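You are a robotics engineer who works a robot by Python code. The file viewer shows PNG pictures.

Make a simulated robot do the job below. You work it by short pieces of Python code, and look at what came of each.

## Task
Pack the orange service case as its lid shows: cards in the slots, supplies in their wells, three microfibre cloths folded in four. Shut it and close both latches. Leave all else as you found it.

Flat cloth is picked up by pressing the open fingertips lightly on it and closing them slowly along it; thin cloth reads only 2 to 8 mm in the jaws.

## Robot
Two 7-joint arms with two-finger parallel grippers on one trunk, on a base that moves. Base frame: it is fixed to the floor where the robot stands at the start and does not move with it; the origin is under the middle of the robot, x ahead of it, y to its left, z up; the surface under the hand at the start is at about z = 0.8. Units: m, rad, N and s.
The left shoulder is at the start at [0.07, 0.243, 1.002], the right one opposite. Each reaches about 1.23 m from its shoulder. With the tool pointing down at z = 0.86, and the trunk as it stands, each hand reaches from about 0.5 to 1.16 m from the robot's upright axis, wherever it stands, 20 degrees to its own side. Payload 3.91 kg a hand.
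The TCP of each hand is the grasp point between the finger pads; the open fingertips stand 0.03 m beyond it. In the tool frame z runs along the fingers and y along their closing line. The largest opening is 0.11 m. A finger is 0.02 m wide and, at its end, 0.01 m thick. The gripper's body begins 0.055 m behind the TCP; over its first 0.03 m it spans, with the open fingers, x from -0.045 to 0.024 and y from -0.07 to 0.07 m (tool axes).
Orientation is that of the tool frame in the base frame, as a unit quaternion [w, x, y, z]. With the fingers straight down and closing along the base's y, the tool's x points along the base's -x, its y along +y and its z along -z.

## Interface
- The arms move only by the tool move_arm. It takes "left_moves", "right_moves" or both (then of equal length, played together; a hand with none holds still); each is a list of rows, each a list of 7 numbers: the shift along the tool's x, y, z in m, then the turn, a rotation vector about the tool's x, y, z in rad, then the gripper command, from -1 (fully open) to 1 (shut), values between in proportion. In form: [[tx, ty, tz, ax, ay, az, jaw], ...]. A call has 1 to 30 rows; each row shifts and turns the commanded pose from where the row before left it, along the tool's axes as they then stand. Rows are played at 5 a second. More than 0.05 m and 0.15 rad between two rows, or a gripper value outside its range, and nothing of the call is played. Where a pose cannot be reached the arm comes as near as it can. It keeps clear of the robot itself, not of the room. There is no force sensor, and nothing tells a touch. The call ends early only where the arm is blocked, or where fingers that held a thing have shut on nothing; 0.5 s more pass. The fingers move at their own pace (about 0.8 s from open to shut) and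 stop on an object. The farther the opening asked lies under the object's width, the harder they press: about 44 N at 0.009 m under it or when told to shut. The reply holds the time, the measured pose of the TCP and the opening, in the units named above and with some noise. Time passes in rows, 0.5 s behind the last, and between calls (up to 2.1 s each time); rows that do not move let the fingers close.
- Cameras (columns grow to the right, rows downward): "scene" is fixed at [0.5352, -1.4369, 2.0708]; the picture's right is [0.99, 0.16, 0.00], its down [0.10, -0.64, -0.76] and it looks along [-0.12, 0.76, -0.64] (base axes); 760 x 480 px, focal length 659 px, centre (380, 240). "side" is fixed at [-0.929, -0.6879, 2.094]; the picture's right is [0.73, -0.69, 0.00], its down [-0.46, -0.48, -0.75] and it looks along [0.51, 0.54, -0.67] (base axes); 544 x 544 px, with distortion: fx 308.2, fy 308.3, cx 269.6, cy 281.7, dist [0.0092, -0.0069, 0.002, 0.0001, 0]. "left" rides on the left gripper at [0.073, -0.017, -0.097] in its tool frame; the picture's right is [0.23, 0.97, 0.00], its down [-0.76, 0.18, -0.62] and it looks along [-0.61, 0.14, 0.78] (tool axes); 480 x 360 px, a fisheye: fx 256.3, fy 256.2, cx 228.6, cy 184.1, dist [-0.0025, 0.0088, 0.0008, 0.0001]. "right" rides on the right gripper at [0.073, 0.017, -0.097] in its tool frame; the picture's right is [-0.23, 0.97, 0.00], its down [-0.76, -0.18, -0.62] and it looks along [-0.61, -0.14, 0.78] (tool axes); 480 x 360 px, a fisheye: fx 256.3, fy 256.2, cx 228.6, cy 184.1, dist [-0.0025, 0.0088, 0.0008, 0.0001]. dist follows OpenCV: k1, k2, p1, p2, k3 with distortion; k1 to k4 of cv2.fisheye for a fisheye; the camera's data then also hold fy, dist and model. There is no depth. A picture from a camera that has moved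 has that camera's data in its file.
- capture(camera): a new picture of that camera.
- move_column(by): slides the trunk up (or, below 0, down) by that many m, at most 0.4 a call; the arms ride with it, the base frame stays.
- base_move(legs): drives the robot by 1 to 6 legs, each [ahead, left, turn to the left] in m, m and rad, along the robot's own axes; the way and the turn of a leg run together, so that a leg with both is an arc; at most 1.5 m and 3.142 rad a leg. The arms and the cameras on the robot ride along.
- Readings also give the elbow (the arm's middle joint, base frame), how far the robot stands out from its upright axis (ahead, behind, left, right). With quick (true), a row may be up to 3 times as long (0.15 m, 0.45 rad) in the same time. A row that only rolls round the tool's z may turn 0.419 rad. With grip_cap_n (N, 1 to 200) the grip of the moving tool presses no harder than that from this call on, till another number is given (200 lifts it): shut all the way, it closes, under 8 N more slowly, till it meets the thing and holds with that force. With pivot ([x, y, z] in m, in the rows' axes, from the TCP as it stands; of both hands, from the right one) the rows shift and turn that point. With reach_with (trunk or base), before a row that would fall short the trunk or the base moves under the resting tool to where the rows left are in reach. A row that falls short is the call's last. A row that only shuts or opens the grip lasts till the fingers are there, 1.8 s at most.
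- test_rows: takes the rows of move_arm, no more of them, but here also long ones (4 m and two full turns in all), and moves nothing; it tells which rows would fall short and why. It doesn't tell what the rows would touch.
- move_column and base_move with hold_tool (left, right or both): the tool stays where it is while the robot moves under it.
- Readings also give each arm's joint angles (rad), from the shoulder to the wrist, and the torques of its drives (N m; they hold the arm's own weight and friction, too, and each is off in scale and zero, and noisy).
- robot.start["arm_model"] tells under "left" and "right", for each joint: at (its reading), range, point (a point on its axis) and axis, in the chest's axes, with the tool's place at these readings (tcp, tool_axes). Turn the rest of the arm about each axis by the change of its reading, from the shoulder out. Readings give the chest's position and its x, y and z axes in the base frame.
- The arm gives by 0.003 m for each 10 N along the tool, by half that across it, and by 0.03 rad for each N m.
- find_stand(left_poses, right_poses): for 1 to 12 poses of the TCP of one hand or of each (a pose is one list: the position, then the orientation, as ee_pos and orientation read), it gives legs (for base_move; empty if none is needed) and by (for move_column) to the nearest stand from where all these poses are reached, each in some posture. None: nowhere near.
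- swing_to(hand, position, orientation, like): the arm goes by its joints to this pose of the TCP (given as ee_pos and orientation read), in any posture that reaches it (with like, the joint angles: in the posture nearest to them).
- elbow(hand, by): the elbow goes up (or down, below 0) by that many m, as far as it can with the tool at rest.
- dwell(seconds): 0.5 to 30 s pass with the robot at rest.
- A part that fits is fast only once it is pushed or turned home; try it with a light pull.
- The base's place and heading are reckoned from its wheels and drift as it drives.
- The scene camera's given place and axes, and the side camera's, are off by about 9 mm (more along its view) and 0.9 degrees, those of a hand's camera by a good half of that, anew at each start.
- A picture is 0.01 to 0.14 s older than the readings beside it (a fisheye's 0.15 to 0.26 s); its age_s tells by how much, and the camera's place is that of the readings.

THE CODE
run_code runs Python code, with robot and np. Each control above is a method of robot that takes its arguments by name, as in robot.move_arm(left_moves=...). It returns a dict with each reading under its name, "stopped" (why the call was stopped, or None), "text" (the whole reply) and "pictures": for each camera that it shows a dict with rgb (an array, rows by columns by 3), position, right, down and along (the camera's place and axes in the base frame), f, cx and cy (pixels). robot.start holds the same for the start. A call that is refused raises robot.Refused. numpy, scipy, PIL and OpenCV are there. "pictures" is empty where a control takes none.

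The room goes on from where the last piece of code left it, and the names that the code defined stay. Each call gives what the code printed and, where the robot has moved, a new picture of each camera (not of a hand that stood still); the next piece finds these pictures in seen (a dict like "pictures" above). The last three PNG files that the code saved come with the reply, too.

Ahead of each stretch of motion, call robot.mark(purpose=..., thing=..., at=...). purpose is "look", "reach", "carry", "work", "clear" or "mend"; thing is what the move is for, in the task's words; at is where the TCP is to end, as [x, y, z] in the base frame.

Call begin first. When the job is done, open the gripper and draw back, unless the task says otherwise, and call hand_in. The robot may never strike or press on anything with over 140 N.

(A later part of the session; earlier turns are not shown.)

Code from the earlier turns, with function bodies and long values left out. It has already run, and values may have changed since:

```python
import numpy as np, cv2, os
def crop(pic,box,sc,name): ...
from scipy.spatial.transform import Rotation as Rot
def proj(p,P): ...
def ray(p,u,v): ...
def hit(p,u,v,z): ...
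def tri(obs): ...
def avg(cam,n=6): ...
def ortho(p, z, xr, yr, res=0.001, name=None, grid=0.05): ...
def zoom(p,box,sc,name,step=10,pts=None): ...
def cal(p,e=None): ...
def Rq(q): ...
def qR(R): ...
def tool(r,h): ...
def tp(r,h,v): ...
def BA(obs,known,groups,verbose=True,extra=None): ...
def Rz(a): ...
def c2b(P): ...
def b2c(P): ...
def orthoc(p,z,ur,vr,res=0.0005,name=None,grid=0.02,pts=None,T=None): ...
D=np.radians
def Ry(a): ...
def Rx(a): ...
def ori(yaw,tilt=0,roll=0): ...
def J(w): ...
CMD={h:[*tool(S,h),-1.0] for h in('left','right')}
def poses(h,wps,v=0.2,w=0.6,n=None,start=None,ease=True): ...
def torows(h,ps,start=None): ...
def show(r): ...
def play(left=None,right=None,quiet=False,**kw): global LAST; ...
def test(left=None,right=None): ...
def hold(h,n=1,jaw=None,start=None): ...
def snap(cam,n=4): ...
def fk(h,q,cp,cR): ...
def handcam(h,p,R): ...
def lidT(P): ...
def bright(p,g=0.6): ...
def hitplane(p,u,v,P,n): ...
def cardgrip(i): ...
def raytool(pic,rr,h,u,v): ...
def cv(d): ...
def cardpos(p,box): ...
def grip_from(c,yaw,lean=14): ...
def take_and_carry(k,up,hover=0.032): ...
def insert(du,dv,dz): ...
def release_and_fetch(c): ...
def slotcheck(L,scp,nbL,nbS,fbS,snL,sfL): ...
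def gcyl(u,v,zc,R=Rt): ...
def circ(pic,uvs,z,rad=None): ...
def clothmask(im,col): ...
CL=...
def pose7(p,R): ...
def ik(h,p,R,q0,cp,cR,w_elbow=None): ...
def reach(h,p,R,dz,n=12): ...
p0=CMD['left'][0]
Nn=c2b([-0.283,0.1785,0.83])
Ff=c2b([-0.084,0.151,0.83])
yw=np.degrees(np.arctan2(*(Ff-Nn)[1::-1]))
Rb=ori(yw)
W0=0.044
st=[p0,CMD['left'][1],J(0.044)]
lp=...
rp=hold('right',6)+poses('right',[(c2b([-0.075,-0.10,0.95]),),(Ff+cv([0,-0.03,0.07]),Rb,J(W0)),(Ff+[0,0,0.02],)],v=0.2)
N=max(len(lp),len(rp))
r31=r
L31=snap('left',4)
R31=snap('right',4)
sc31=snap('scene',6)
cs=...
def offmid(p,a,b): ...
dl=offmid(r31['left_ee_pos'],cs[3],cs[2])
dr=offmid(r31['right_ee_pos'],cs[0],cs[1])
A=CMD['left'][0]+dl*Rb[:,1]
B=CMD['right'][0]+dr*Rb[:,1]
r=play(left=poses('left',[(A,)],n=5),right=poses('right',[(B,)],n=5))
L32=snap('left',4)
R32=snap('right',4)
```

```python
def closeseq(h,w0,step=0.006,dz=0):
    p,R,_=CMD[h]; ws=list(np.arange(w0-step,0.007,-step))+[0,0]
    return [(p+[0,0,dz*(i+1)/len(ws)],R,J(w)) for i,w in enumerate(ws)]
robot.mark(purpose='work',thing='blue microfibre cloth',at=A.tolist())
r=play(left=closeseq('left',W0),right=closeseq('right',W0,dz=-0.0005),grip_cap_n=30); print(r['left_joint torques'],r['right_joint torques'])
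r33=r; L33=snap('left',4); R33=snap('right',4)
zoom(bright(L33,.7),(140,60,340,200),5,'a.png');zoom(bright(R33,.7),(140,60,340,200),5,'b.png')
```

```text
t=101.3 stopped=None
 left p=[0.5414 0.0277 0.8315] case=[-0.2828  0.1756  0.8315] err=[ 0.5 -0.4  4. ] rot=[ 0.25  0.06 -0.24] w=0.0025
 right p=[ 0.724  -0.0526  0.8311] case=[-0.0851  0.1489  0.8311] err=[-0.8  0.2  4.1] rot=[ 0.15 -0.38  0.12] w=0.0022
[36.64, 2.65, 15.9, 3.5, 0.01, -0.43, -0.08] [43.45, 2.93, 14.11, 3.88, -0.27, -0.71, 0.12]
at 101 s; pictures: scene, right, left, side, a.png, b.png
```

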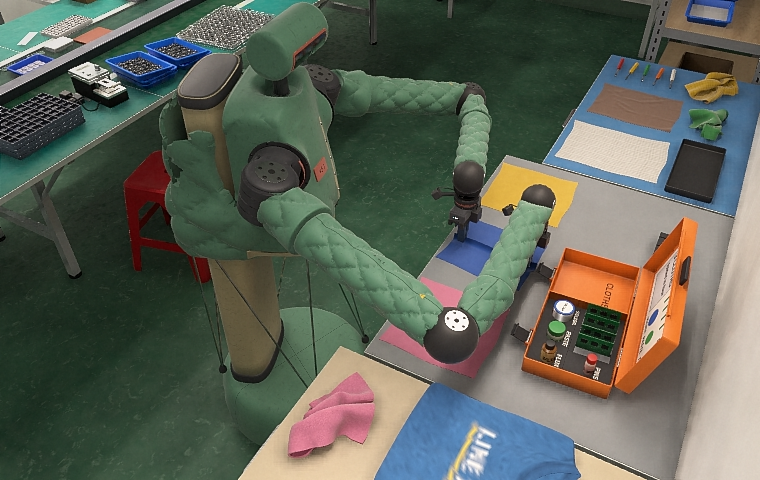

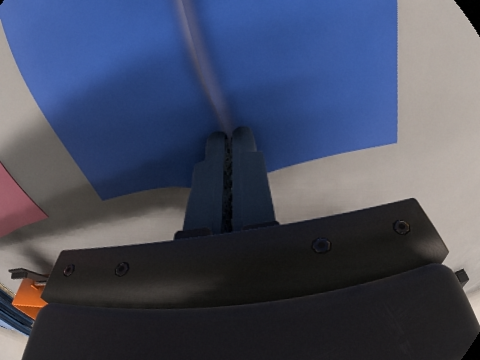

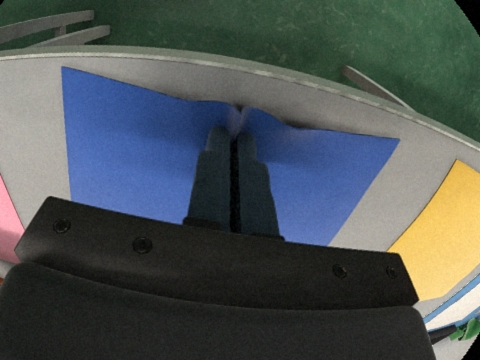

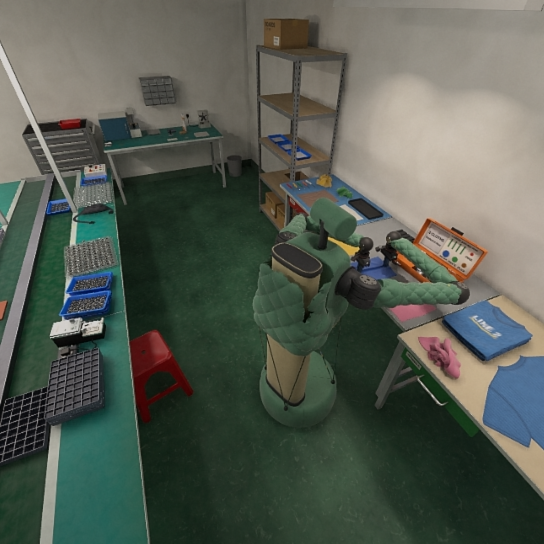

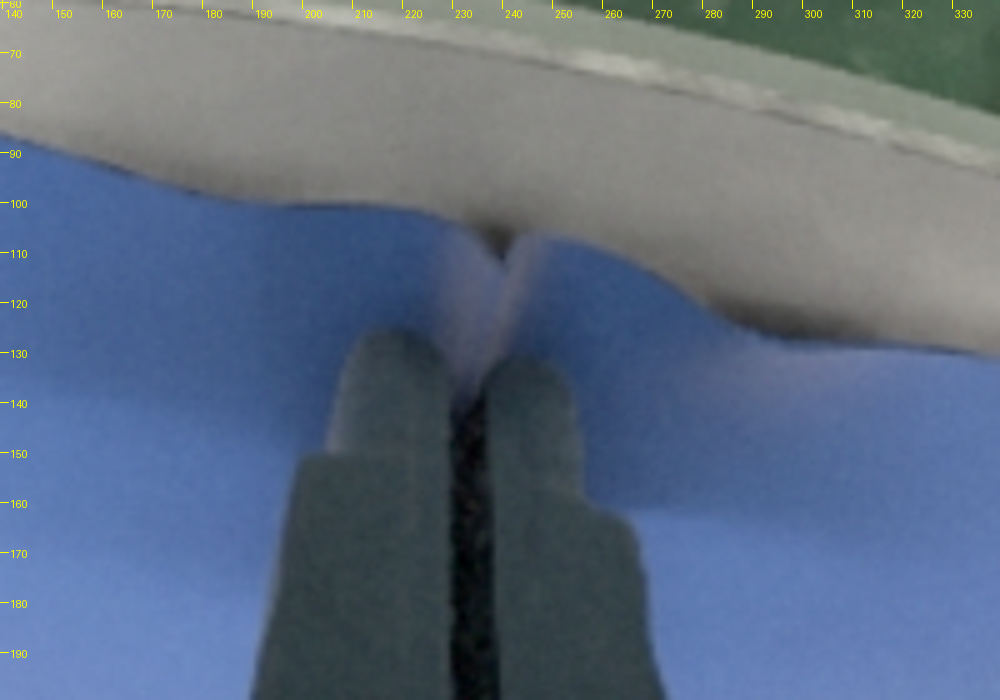

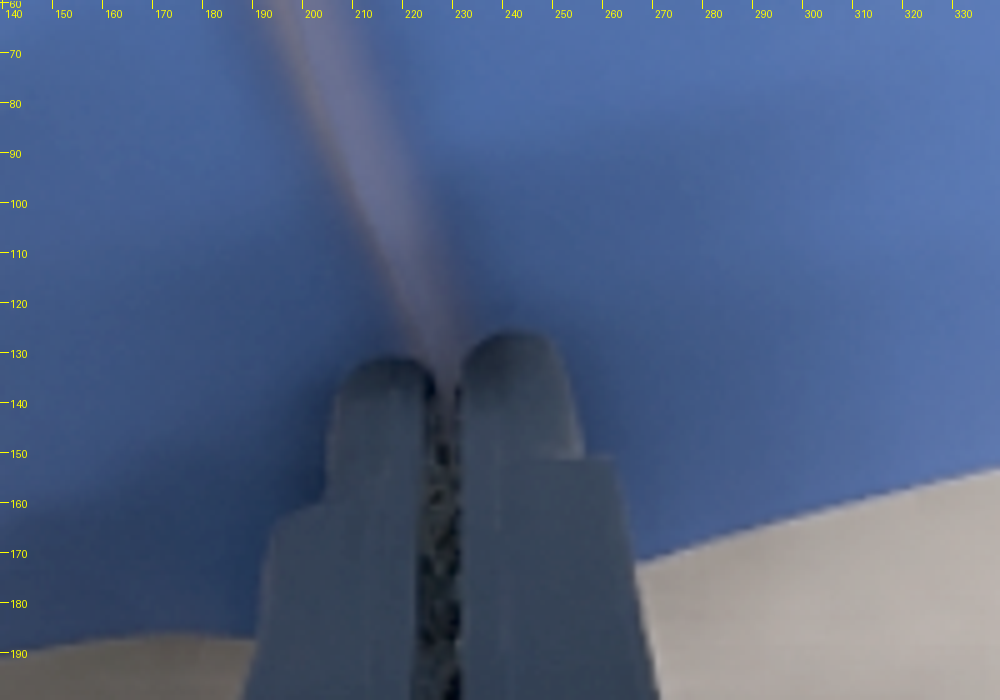

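```python
def pair(center,yawdeg,sep,z):
    d=Rz(D(yawdeg))[:,0]; c=np.array([center[0],center[1],z]); return c-d*sep/2,c+d*sep/2
cen=(CMD['left'][0]+CMD['right'][0])/2; SEP=np.linalg.norm((CMD['left'][0]-CMD['right'][0])[:2]); print(b2c(cen),SEP)
def pairposes(wps,n,near='left',far='right'):
    # wps: (center, yaw, z); returns synchronous poses for both hands
    c0=(CMD[near][0]+CMD[far][0])/2; dd=CMD[far][0]-CMD[near][0]; y0=np.degrees(np.arctan2(dd[1],dd[0])); sep=np.linalg.norm(dd[:2])
    ps=poses(near,[(np.array([c[0],c[1],z]),Rz(D(y))) for c,y,z in wps],n=n,start=[c0,Rz(D(y0)),0])
    out={near:[],far:[]}
    for c,Q,_ in ps:
        for h,s in((near,-1),(far,1)):
            out[h].append((c+s*Q[:,0]*sep/2,Q@Rz(D(y0)).T@CMD[h][1],CMD[h][2]))
    return out
c1=c2b([-0.184,0.175,0])
robot.mark(purpose='work',thing='blue microfibre cloth (first fold)',at=[*c1[:2],0.955])
pp=pairposes([(cen,yw,0.87),(c1,-19.4,0.955)],n=8)
r=play(**pp)
r34=r; L34=snap('left',4); R34=snap('right',4); sc34=snap('scene',4); sd34=snap('side',6)
crop(sc34,(420,160,600,320),5,'a.png'); crop(sd34,(330,210,430,310),8,'b.png')
```

```text
[-0.1838  0.1624  0.8273] 0.20089200014962894
t=103.4 stopped=None
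 left p=[0.5416 0.0336 0.9567] case=[-0.2842  0.1814  0.9567] err=[0.2 0.4 1.7] rot=[ 0.11 -0.02 -0.12] w=0.0025
 right p=[ 0.7303 -0.0321  0.9566] case=[-0.0847  0.1703  0.9566] err=[-0.6  1.5  1.6] rot=[-0.02 -0.11  0.02] w=0.0022
at 105 s; pictures: scene, right, left, side, a.png, b.png
```

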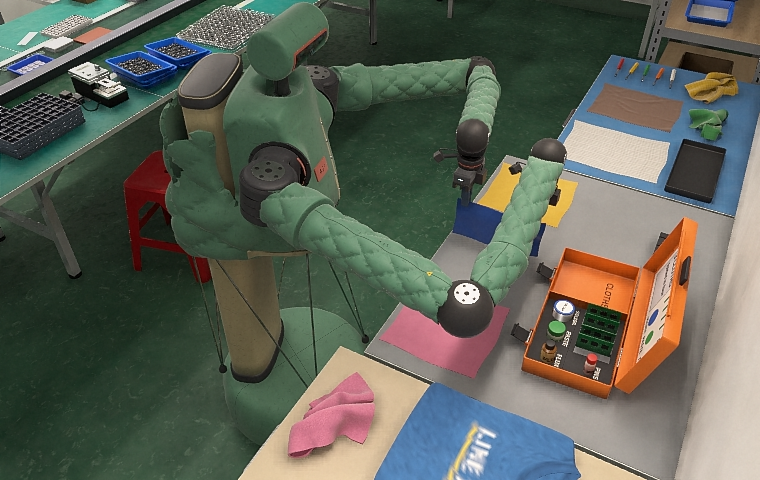

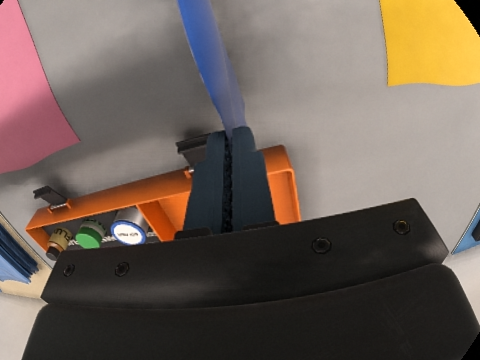

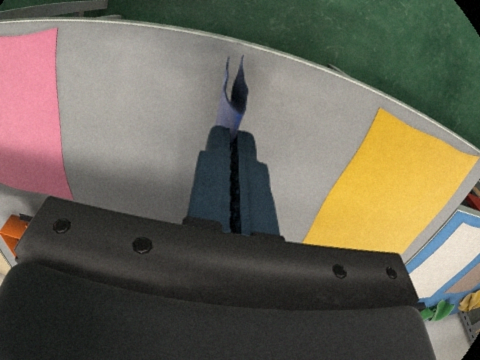

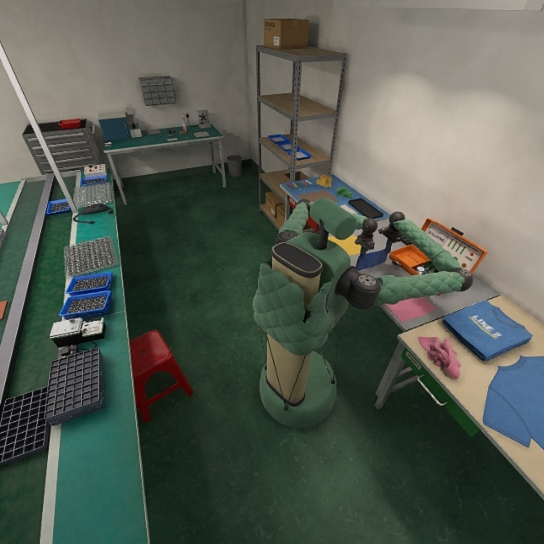

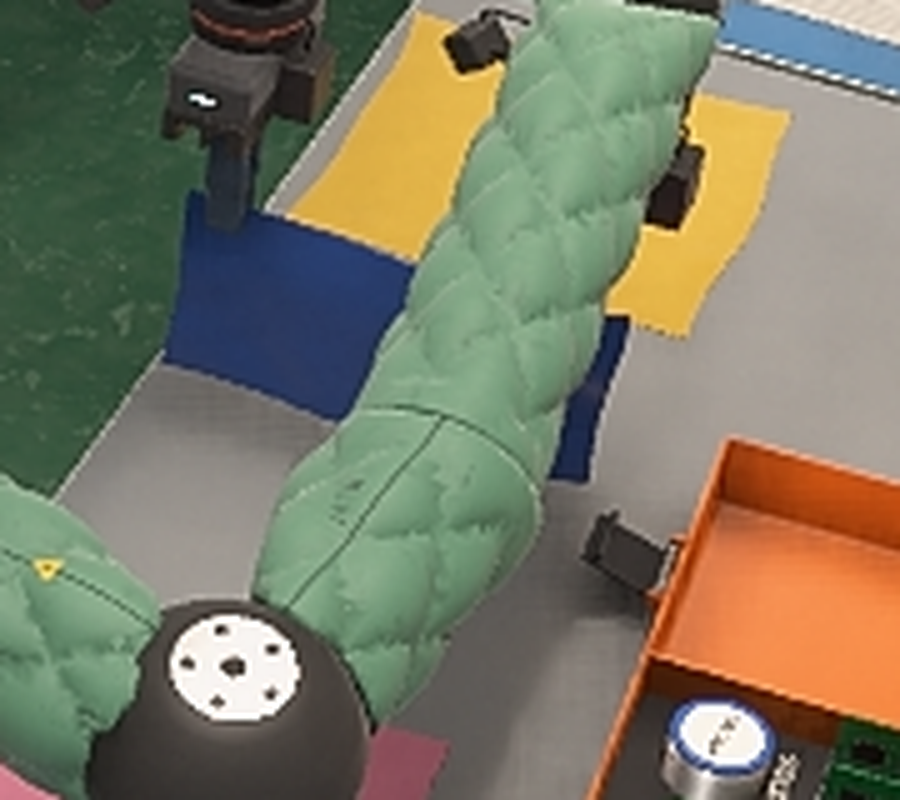

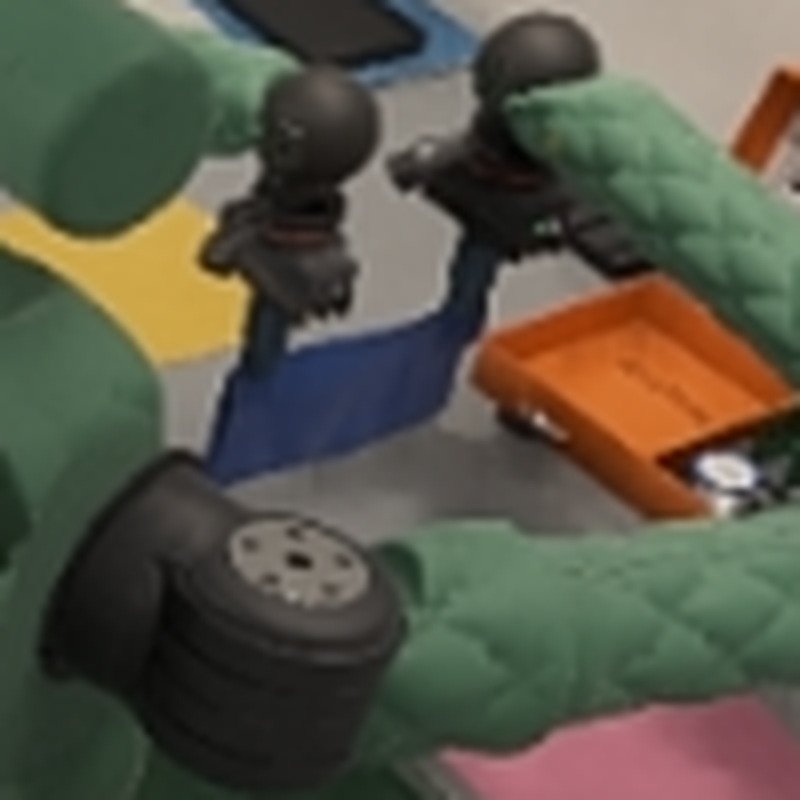

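```python
def laydown(hands,dirv,prof,roll,n):
    # prof: list of (distance along dirv, tip z); roll (deg) reached at the end, top of the hand leaning along dirv
    out={}; axis=np.cross([0,0,1.],dirv)
    for h in hands:
        p,R,j=CMD[h]; tip=p+0.03*R[:,2]; L=prof[-1][0]
        wps=[(np.r_[tip[:2]+dirv[:2]*s,z],Rot.from_rotvec(axis*D(roll)*min(1,s/L*1.15)).as_matrix()@R) for s,z in prof]
        out[h]=[(q-0.03*Q[:,2],Q,j) for q,Q,_ in poses(h,wps,n=n,start=[tip,R,j],w=10)]
    return out
dirv=-Rz(D(-19.4))[:,1]
pp=laydown(['left','right'],dirv,[(0.012,0.906),(0.052,0.884),(0.14,0.809)],20,14)
t=test(**pp)
if 'every row' in t['text']:
    robot.mark(purpose='work',thing='blue microfibre cloth (first fold)',at=pp['left'][-1][0].tolist())
    r=play(**pp)
    r35=r; L35=snap('left',4); R35=snap('right',4); sc35=snap('scene',4); sd35=snap('side',6)
    crop(sc35,(420,160,600,320),5,'a.png'); zoom(bright(L35,.7),(160,20,480,240),3,'b.png',step=20)
```

```text
every row is in reach
t=108.9 stopped=None
 left p=[ 0.4908 -0.1081  0.8387] case=[-0.2939  0.0311  0.8387] err=[-0.7  0.5  1.5] rot=[-0.   -0.13  0.06] w=0.0025
 right p=[ 0.6799 -0.1742  0.838 ] case=[-0.0939  0.0198  0.838 ] err=[-1.1  1.1  0.8] rot=[-0.14 -0.2  -0.07] w=0.0022
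at 109 s; pictures: scene, right, left, side, a.png, b.png
```

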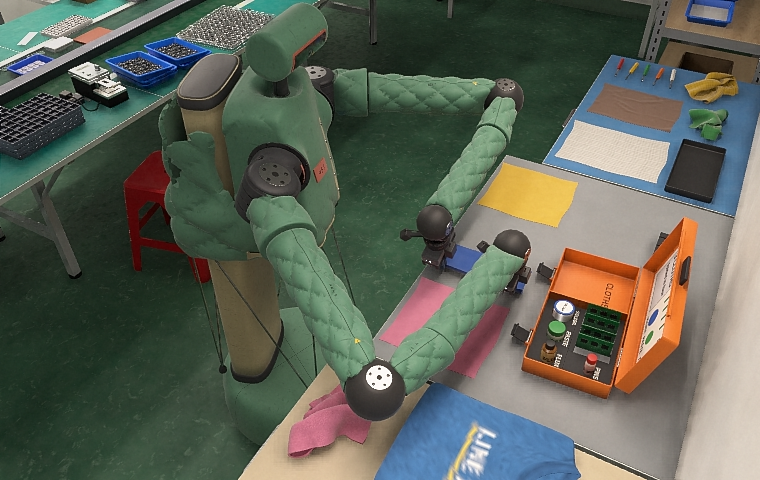

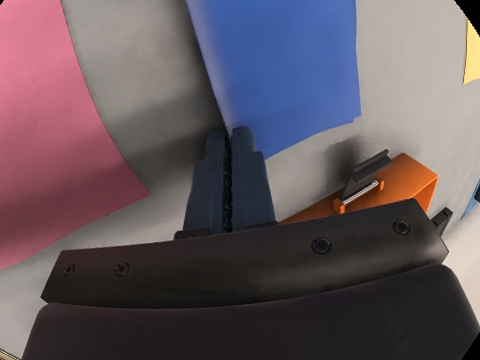

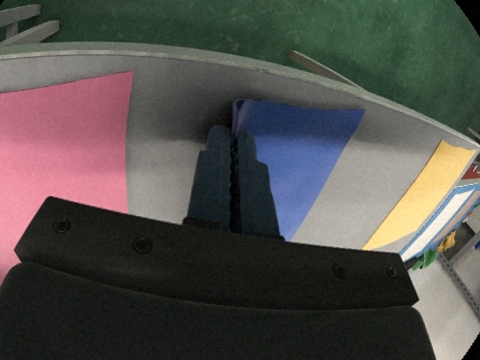

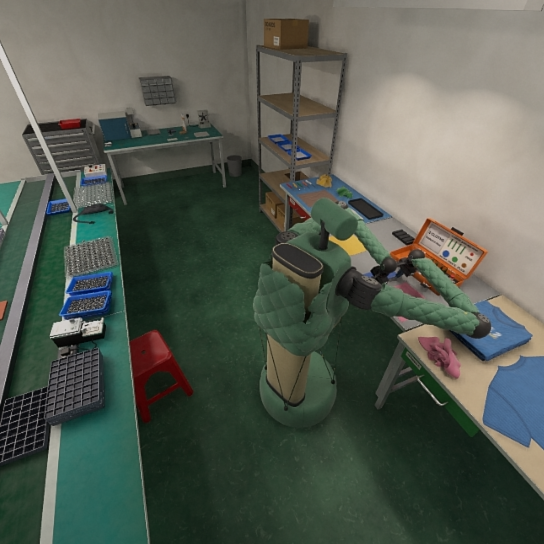

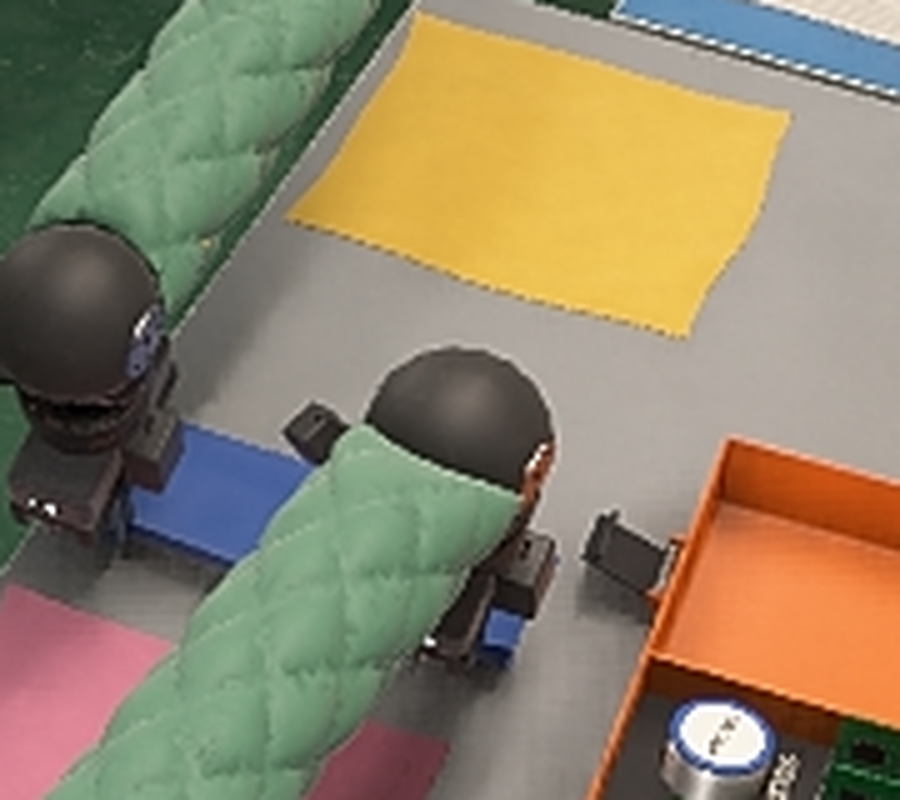

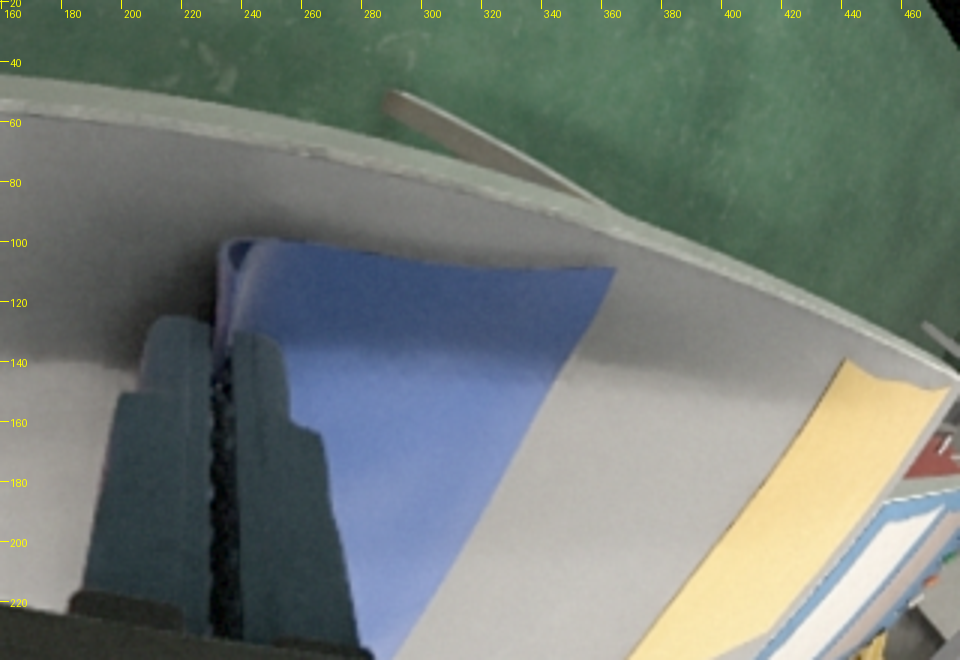

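```python
def mids(c,inset=0.025):
    far=(c[0]+c[1])/2; near=(c[2]+c[3])/2; d=(far-near)/np.linalg.norm(far-near)
    return c2b([*(near+inset*d),0.83]),c2b([*(far-inset*d),0.83]),-16.03+np.degrees(np.arctan2(d[1],d[0]))
PN,PF,pyw=mids(CL['pink']); print(PN,PF,pyw)
def release_up(h,w1=0.018,w2=0.04,dz=0.04,drift=None):
    p,R,_=CMD[h]; drift=np.zeros(3) if drift is None else drift
    return [(p+[0,0,0.001],R,J(w1*0.6)),(p+[0,0,0.003],R,J(w1)),(p+[0,0,0.012]+drift*0.5,R,J((w1+w2)/2)),(p+[0,0,0.028]+drift,R,J(w2))]
lp=release_up('left',drift=dirv*0.008); rp=release_up('right',drift=dirv*0.008)
Cc=c2b([-0.188,0.085,0.89])
lp2=poses('left',[(lp[-1][0]+[0,0,0.025],),(Cc,ori(-109.4),J(0.05))],start=lp[-1],v=0.15,w=0.7)
rp2=poses('right',[(rp[-1][0]+cv([0,-0.02,0.025]),),(PF+[0,0,0.04],ori(pyw),J(W0))],start=rp[-1],v=0.15)
print(len(lp2),len(rp2)); t=test(left=lp+lp2,right=rp+rp2)
if 'every row' in t['text']:
    robot.mark(purpose='clear',thing='blue microfibre cloth',at=lp[-1][0].tolist())
    r=play(left=lp,right=rp,quiet=True)
    robot.mark(purpose='reach',thing='blue microfibre cloth',at=[*Cc[:2],0.83])
    r=play(left=lp2,right=rp2)
    r36=r; L36=snap('left',6); R36=snap('right',4); sc36=snap('scene',4)
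    orthoc(L36,0.802,(-0.35,-0.02),(-0.03,0.22),0.0004,'a.png',grid=0.02)
    orthoc(sc36,0.802,(-0.35,-0.02),(-0.03,0.22),0.0004,'b.png',grid=0.02)
```

```text
[ 0.4244 -0.2647  0.83  ] [ 0.6153 -0.3337  0.83  ] -19.881724835122444
15 7
every row is in reach
t=114.1 stopped=None
 left p=[ 0.6072 -0.0847  0.8918] case=[-0.1885  0.0858  0.8918] err=[-0.3  0.9  1.8] rot=[ 0.13 -0.19 -0.02] w=0.0493
 right p=[ 0.6144 -0.3326  0.8712] case=[-0.1131 -0.1505  0.8712] err=[-0.9  1.1  1.2] rot=[0.   0.   0.04] w=0.0428
at 114 s; pictures: scene, right, left, side, a.png, b.png
```

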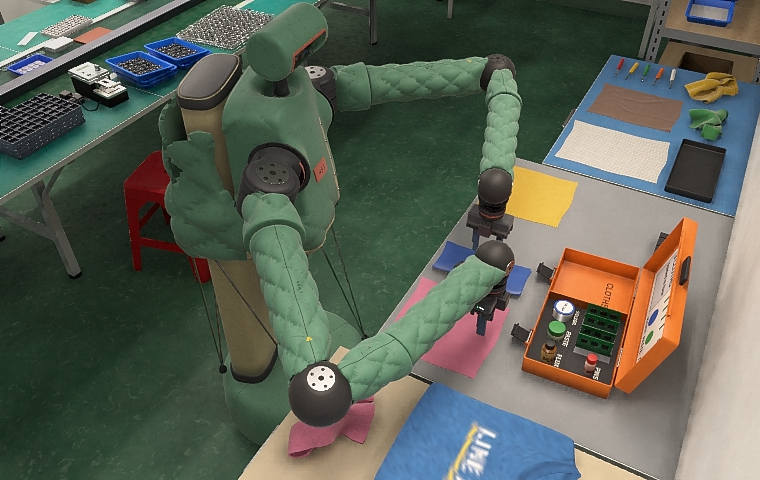

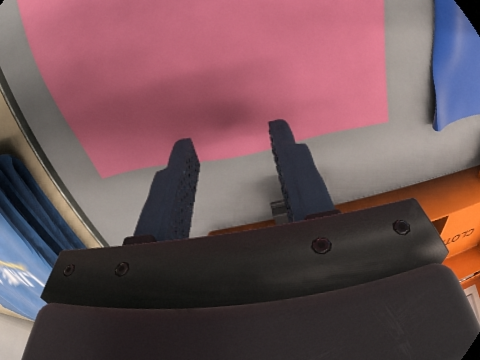

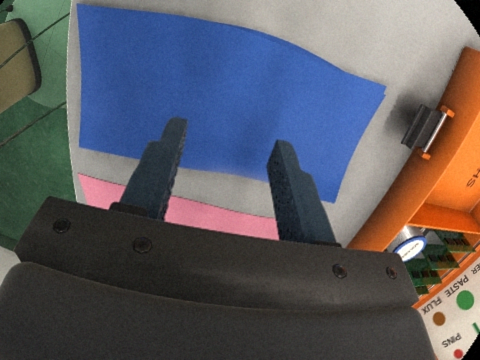

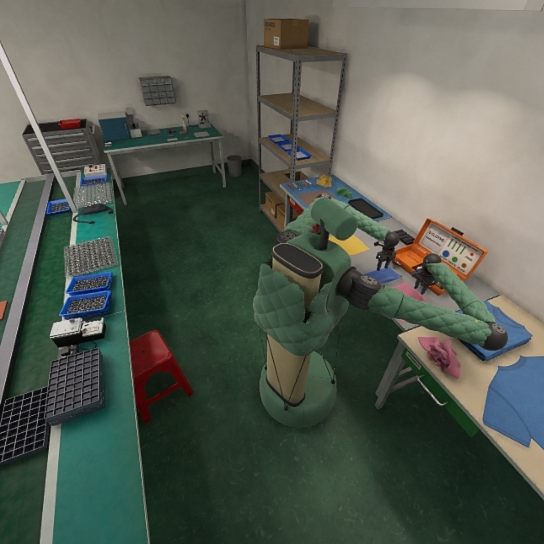

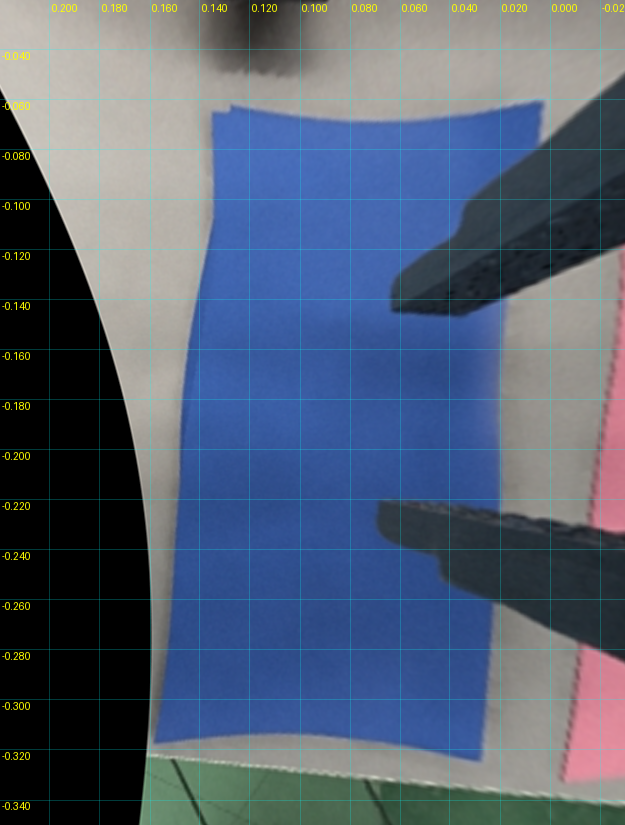

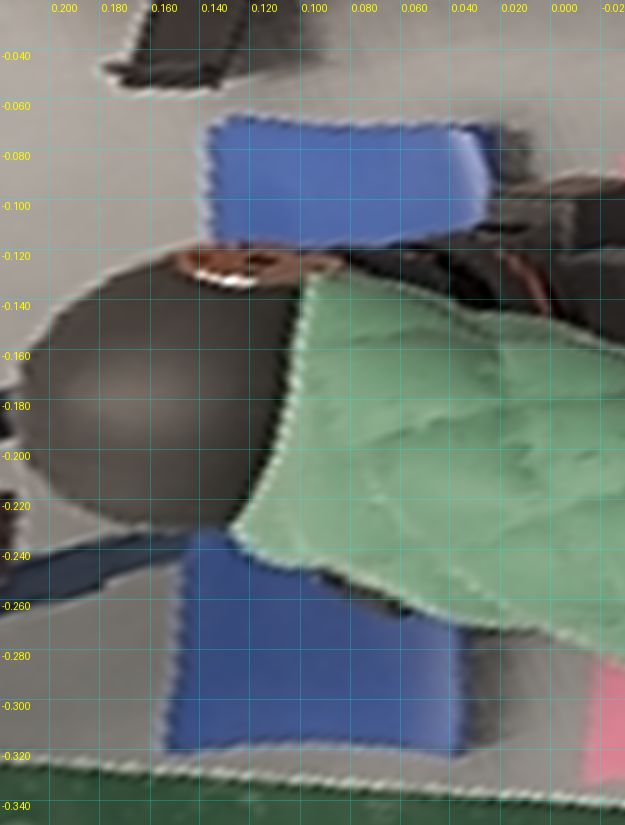

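```python
C2=c2b([-0.191,0.086,0.8283]); R2=ori(-110.5)
robot.mark(purpose='reach',thing='blue microfibre cloth',at=C2.tolist())
lp=poses('left',[(C2+[0,0,0.012],R2,J(W0))],v=0.1); lp+=poses('left',[(C2,)],n=3,start=lp[-1])
r=play(left=lp); print(r['left_joint torques'],r36['left_joint torques'])
robot.mark(purpose='work',thing='blue microfibre cloth (second fold)',at=C2.tolist())
r=play(left=closeseq('left',W0),grip_cap_n=30); print(r['left_joint torques'])
r37=r; L37=snap('left',4); R37=snap('right',4); sc37=snap('scene',4)
zoom(bright(L37,.7),(20,0,460,240),3,'a.png',step=20); crop(sc37,(420,200,560,320),6,'b.png')
```

```text
t=115.5 stopped=None
 left p=[ 0.6045 -0.0833  0.832 ] case=[-0.1915  0.0864  0.832 ] err=[-0.4  0.5  3.7] rot=[ 0.04 -0.25  0.02] w=0.0436
 right p=[ 0.6141 -0.3324  0.8716] case=[-0.1135 -0.1504  0.8716] err=[-1.2  1.3  1.6] rot=[0.   0.   0.04] w=0.0428
[43.45, -1.62, 19.92, -0.45, 0.41, 0.09, -0.07] [47.59, -2.14, 22.79, 3.48, 0.07, -0.07, -0.13]
t=119.0 stopped=None
 left p=[ 0.6047 -0.0836  0.8318] case=[-0.1912  0.0861  0.8318] err=[-0.2  0.2  3.5] rot=[ 0.07 -0.09  0.02] w=0.0022
 right p=[ 0.6144 -0.3325  0.8713] case=[-0.1132 -0.1504  0.8713] err=[-0.9  1.2  1.3] rot=[0.   0.   0.04] w=0.0428
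[44.43, -2.16, 19.04, 1.02, 0.19, 0.17, -0.05]
at 119 s; pictures: scene, left, side, a.png, b.png
```

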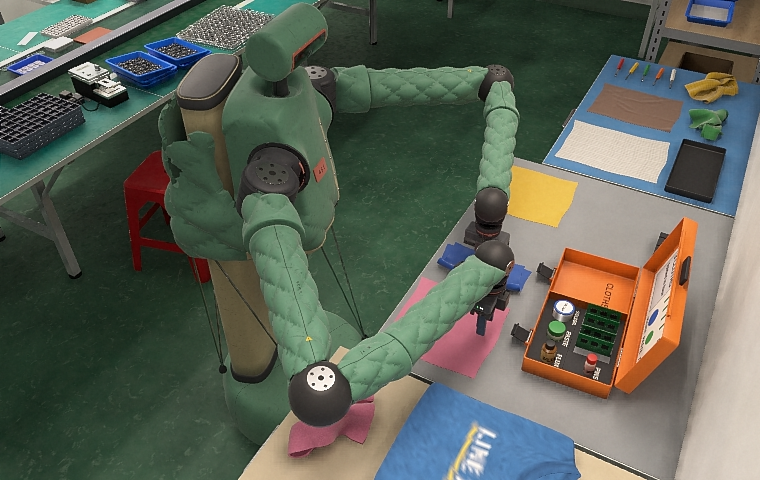

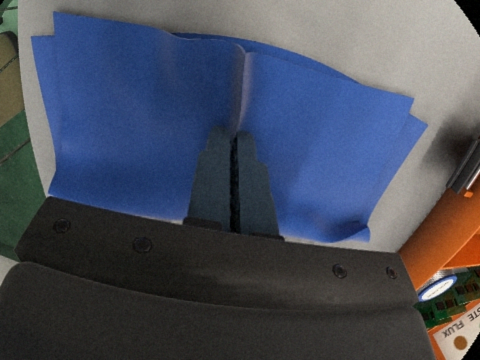

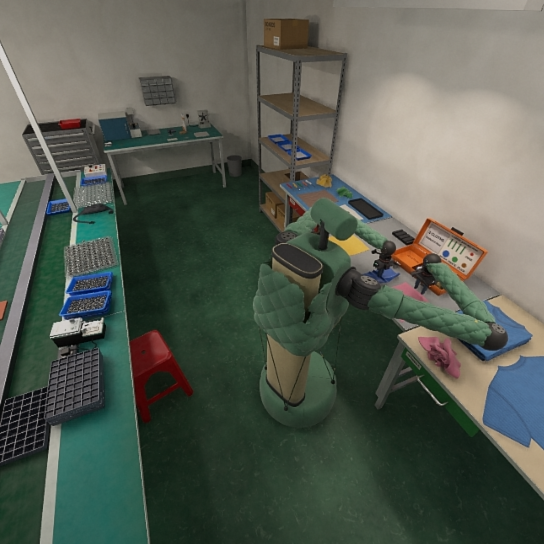

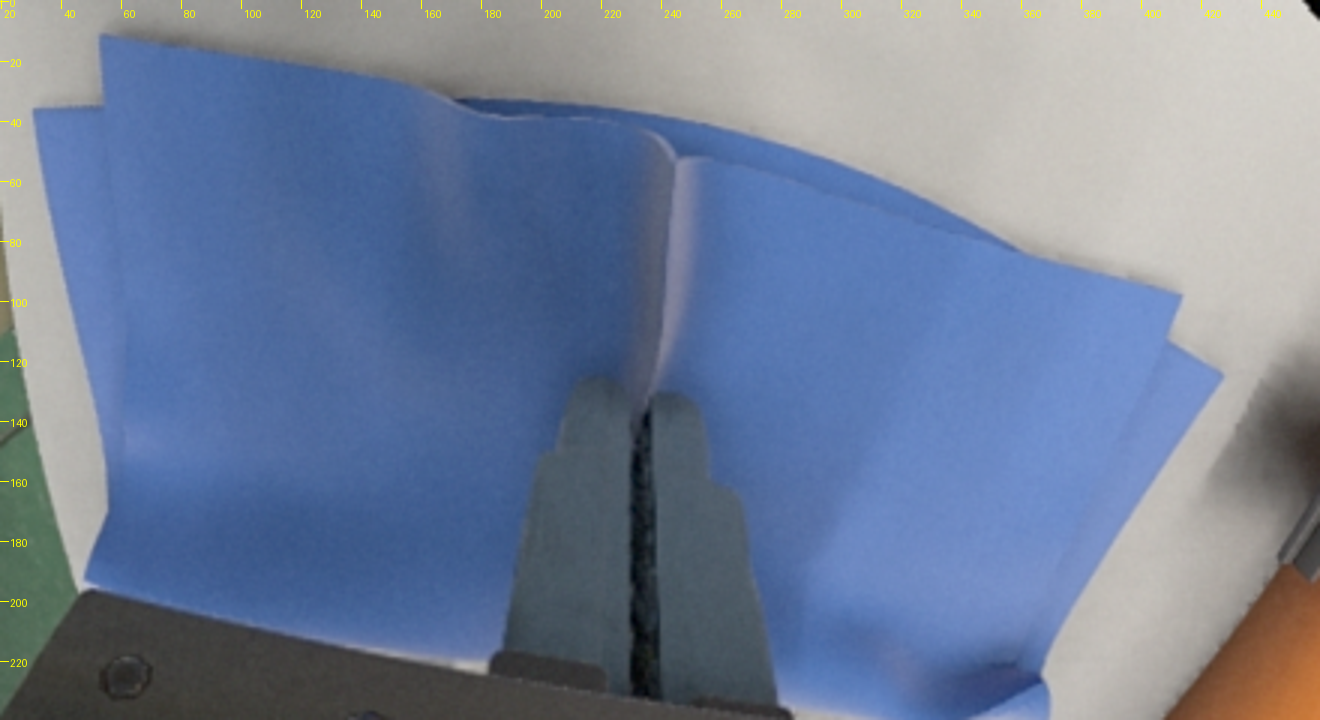

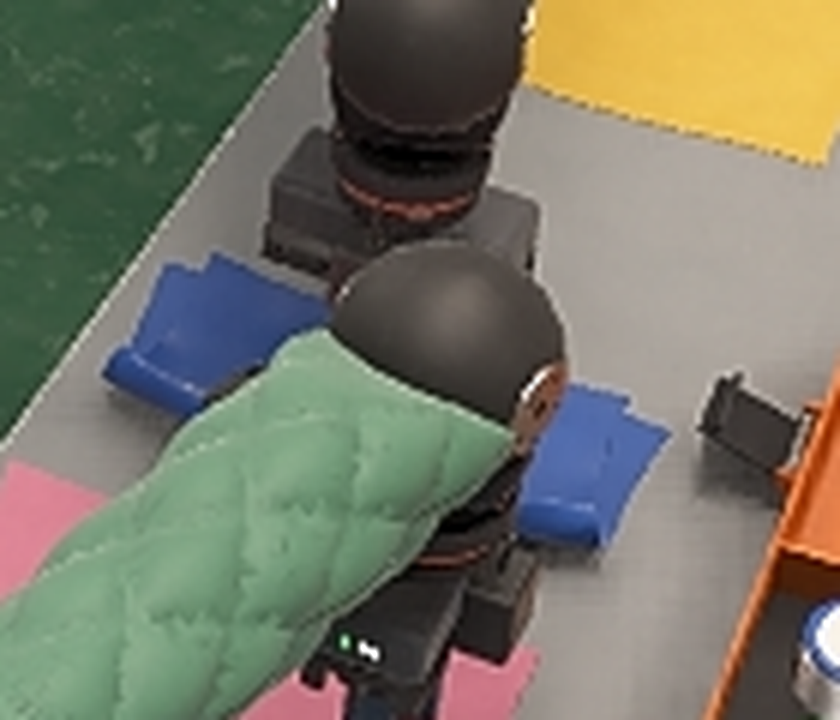

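```python
orthoc(L37,0.802,(-0.35,-0.02),(-0.03,0.22),0.0004,'a.png',grid=0.02)
print(b2c(hit(cal(L37),240,37,0.801)),b2c(hit(cal(L37),200,32.5,0.801)),b2c(hit(cal(L37),290,50,0.801)))
def tipto(tip,R): return np.array(tip)-0.03*R[:,2]
for tl,tr in[(0,-20),(0,-25),(0,-30),(10,-15),(15,-15),(5,-20)]:
    RL=ori(-110.5,tl); RR_=ori(-110.5,tr)
    a=tipto(c2b([-0.191,0.147,0.80]),RL); b=tipto(c2b([-0.191,0.035,0.80]),RR_)
    lp=poses('left',[(a+[0,0,0.05],RL),(a,)],n=20); rp=poses('right',[(b+cv([0,-0.05,0.05]),RR_),(b,)],n=20)
    print(tl,tr); test(left=lp,right=rp)
```

```text
[-0.1955  0.1462  0.801 ] [-0.2149  0.1457  0.801 ] [-0.17    0.1447  0.801 ]
0 -20
every row is in reach
0 -25
every row is in reach
0 -30
every row is in reach
10 -15
every row is in reach
15 -15
every row is in reach
5 -20
every row is in reach
at 119 s; pictures: scene, side, a.png
```

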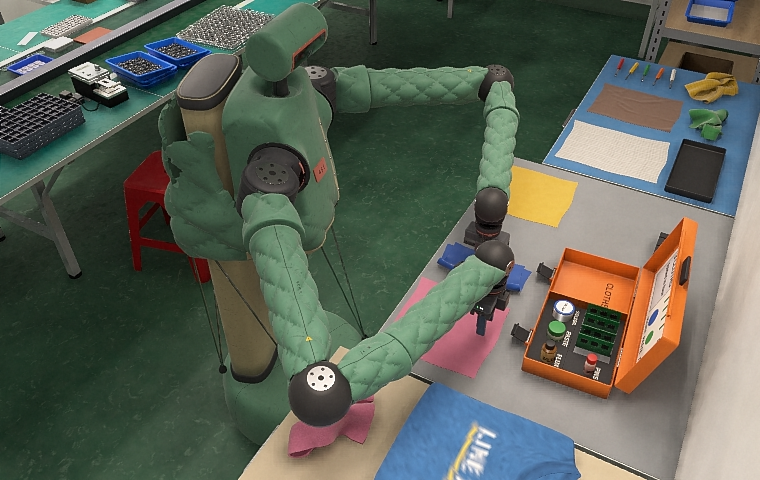

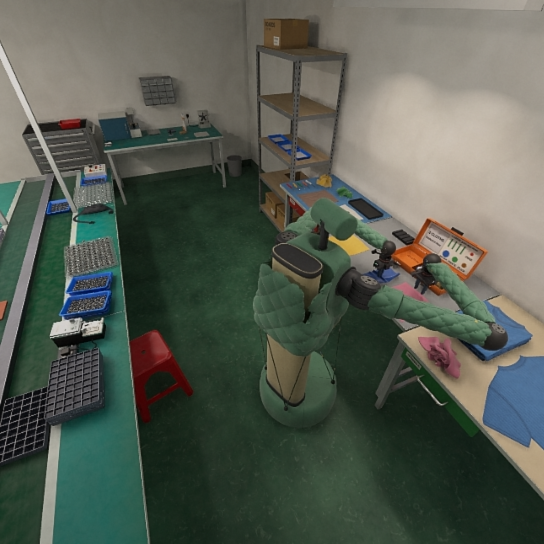

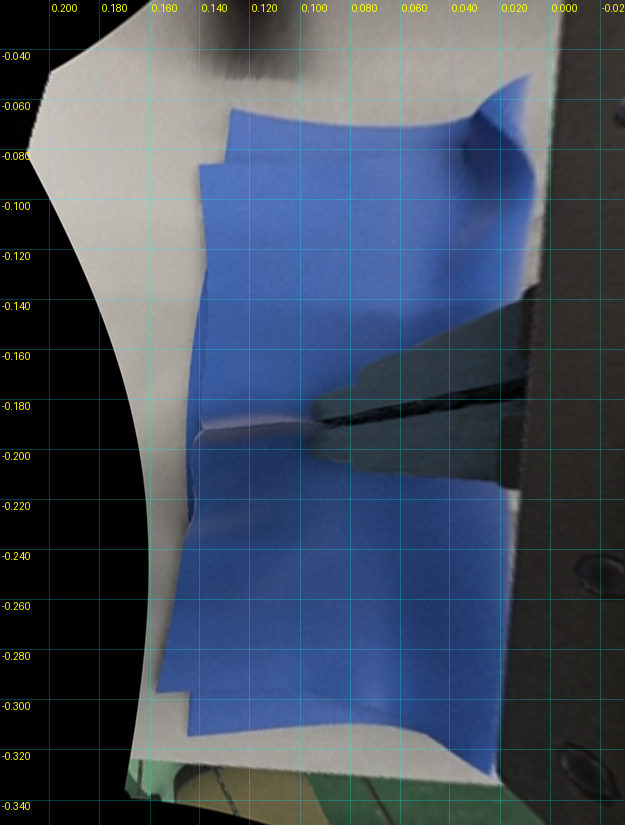

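```python
p,R,_=CMD['left']; dv=-R[:,0]
ws=[0.008,0.014,0.02,0.026,0.032,0.038,0.044,0.047]
lp=[(p+dv*0.011*(i+1)/len(ws),R,J(w)) for i,w in enumerate(ws)]
lp+=[lp[-1]]
robot.mark(purpose='mend',thing='blue microfibre cloth',at=lp[-1][0].tolist())
r=play(left=lp)
L38=snap('left',4); orthoc(L38,0.802,(-0.35,-0.02),(-0.03,0.22),0.0004,'a.png',grid=0.02)
```

```text
t=120.9 stopped=None
 left p=[ 0.6013 -0.0932  0.8319] case=[-0.1918  0.076   0.8319] err=[0.3 0.9 3.6] rot=[ 0.03  0.16 -0.14] w=0.0468
 right p=[ 0.6145 -0.3324  0.8713] case=[-0.1131 -0.1503  0.8713] err=[-0.8  1.3  1.3] rot=[0.   0.   0.04] w=0.0428
at 121 s; pictures: scene, left, side, a.png
```

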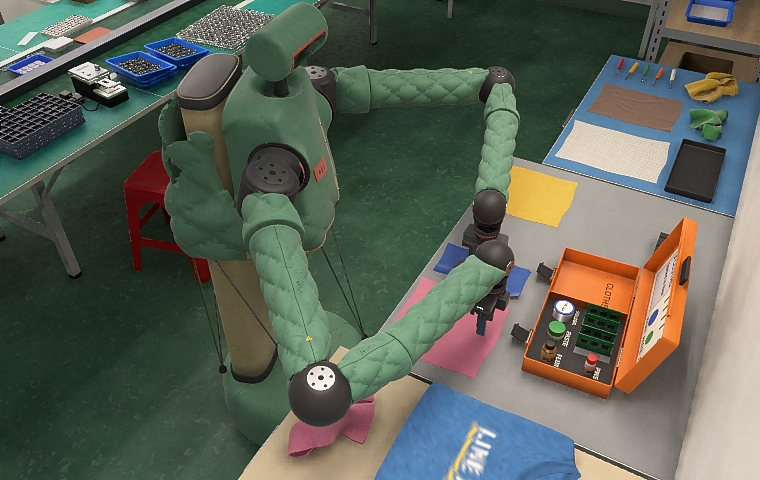

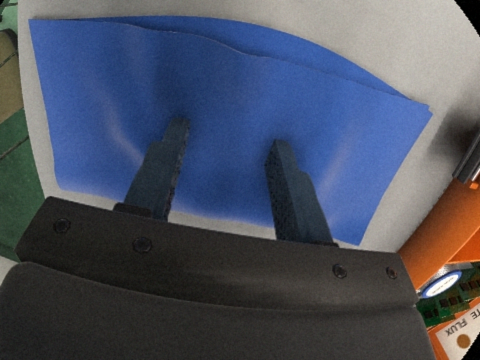

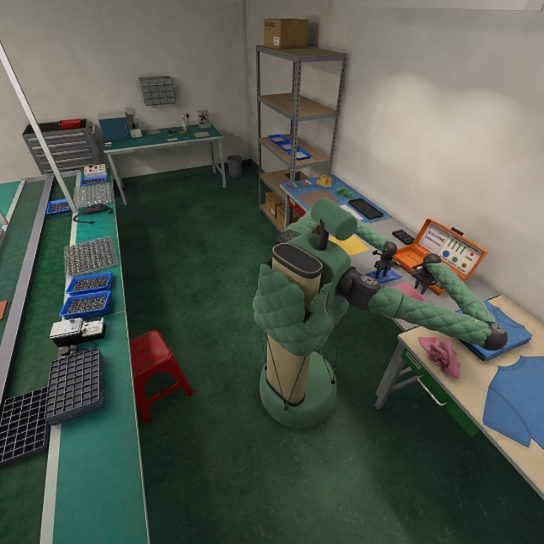

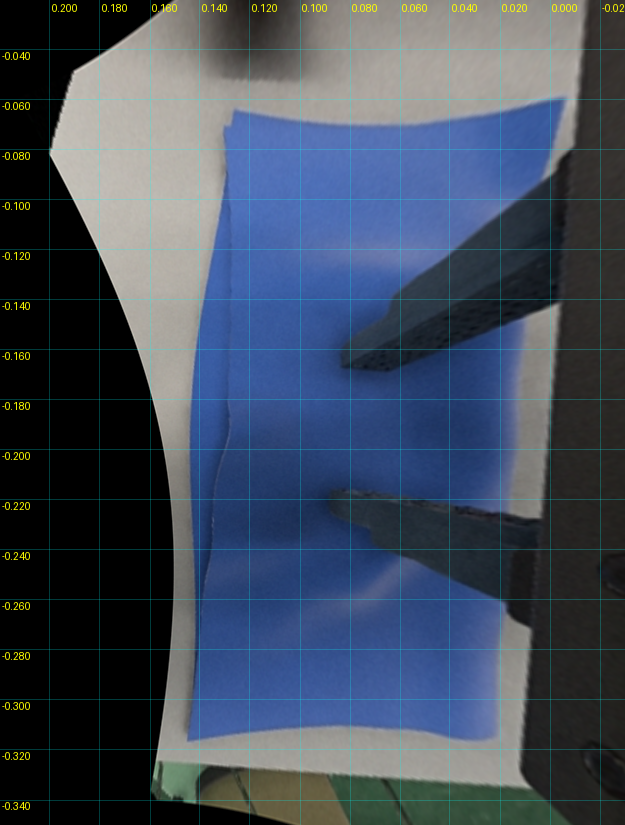

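```python
for tl,tr,sep in[(0,0,0.104),(0,-10,0.104),(0,-15,0.104),(0,-20,0.104),(0,-20,0.09),(5,-15,0.104),(10,-10,0.104),(12,-12,0.10)]:
    RL=ori(-110.5,tl); RR_=ori(-110.5,tr)
    a=tipto(c2b([-0.191,0.136,0.80]),RL); b=tipto(c2b([-0.191,0.136,0.80])-sep*ori(-110.5)[:,0],RR_)
    lp=poses('left',[(a+[0,0,0.05],RL),(a,)],n=20); rp=poses('right',[(b+cv([0,-0.05,0.05]),RR_),(b,)],n=20)
    print(tl,tr,sep,end=' '); test(left=lp,right=rp)
```

```text
0 0 0.104 left hand would fall short: row 19 (row 19: the arm would meet the other arm; short by 0.009 m and 0.0 rad; another posture of the arm reaches the last pose; with reach_with the robot looks for a place from which the rows are in reach)
right hand would fall short: row 19 (row 19: the arm would meet the other arm; short by 0.013 m and 0.0 rad; the last pose is in reach with the trunk moved by -0.25 m; with reach_with the robot looks for a place from which the rows are in reach)
0 -10 0.104 every row is in reach
0 -15 0.104 every row is in reach
0 -20 0.104 every row is in reach
0 -20 0.09 every row is in reach
5 -15 0.104 every row is in reach
10 -10 0.104 every row is in reach
12 -12 0.1 every row is in reach
at 121 s; pictures: scene, side
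```

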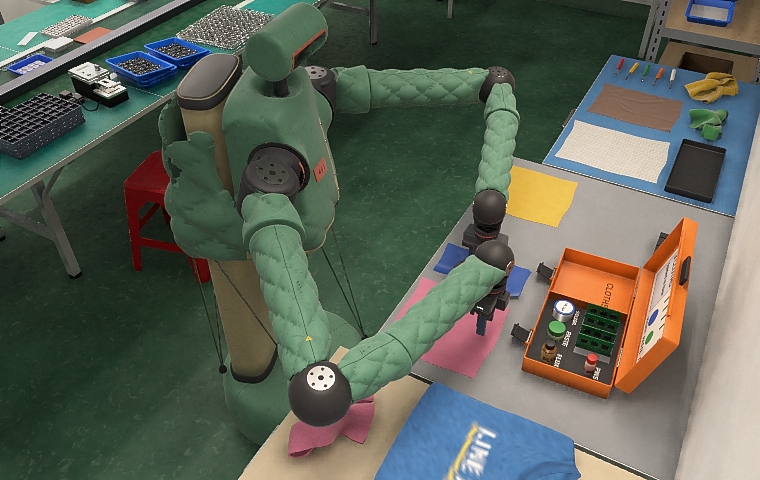

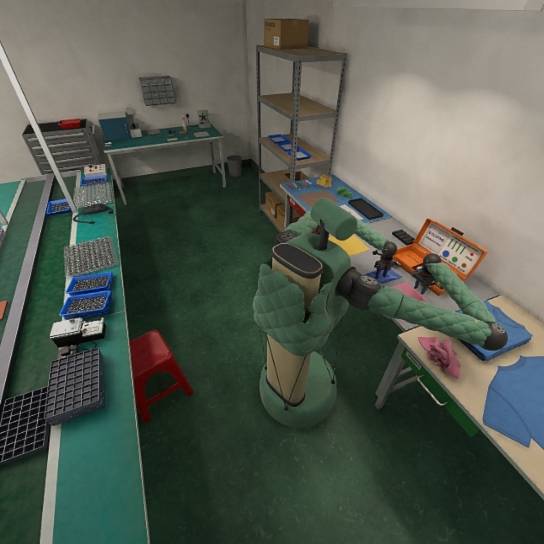

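```python
p,R=tool(r31,'left')
for uv,y in [((432.3,187.5),-0.017),((436,182),-0.017),((437,192.5),-0.017),((442,187),-0.017),((441,181),-0.017),((482.5,208),0.0),((482,197),0.0),((484,170),0),((453.5,170),0)]:
    X=hitplane(sc31,*uv,p+y*R[:,1],R[:,1]); print(uv,(R.T@(X-p)).round(3))
zoom(sc31,(425,150,495,245),11,'a.png')
```

```text
(432.3, 187.5) [ 0.098 -0.017 -0.106]
(436, 182) [ 0.088 -0.017 -0.129]
(437, 192.5) [ 0.083 -0.017 -0.095]
(442, 187) [ 0.069 -0.017 -0.119]
(441, 181) [ 0.073 -0.017 -0.138]
(482.5, 208) [-0.05   0.    -0.084]
(482, 197) [-0.045 -0.    -0.119]
(484, 170) [-0.041 -0.    -0.206]
(453.5, 170) [ 0.046 -0.    -0.174]
at 121 s; pictures: a.png
```

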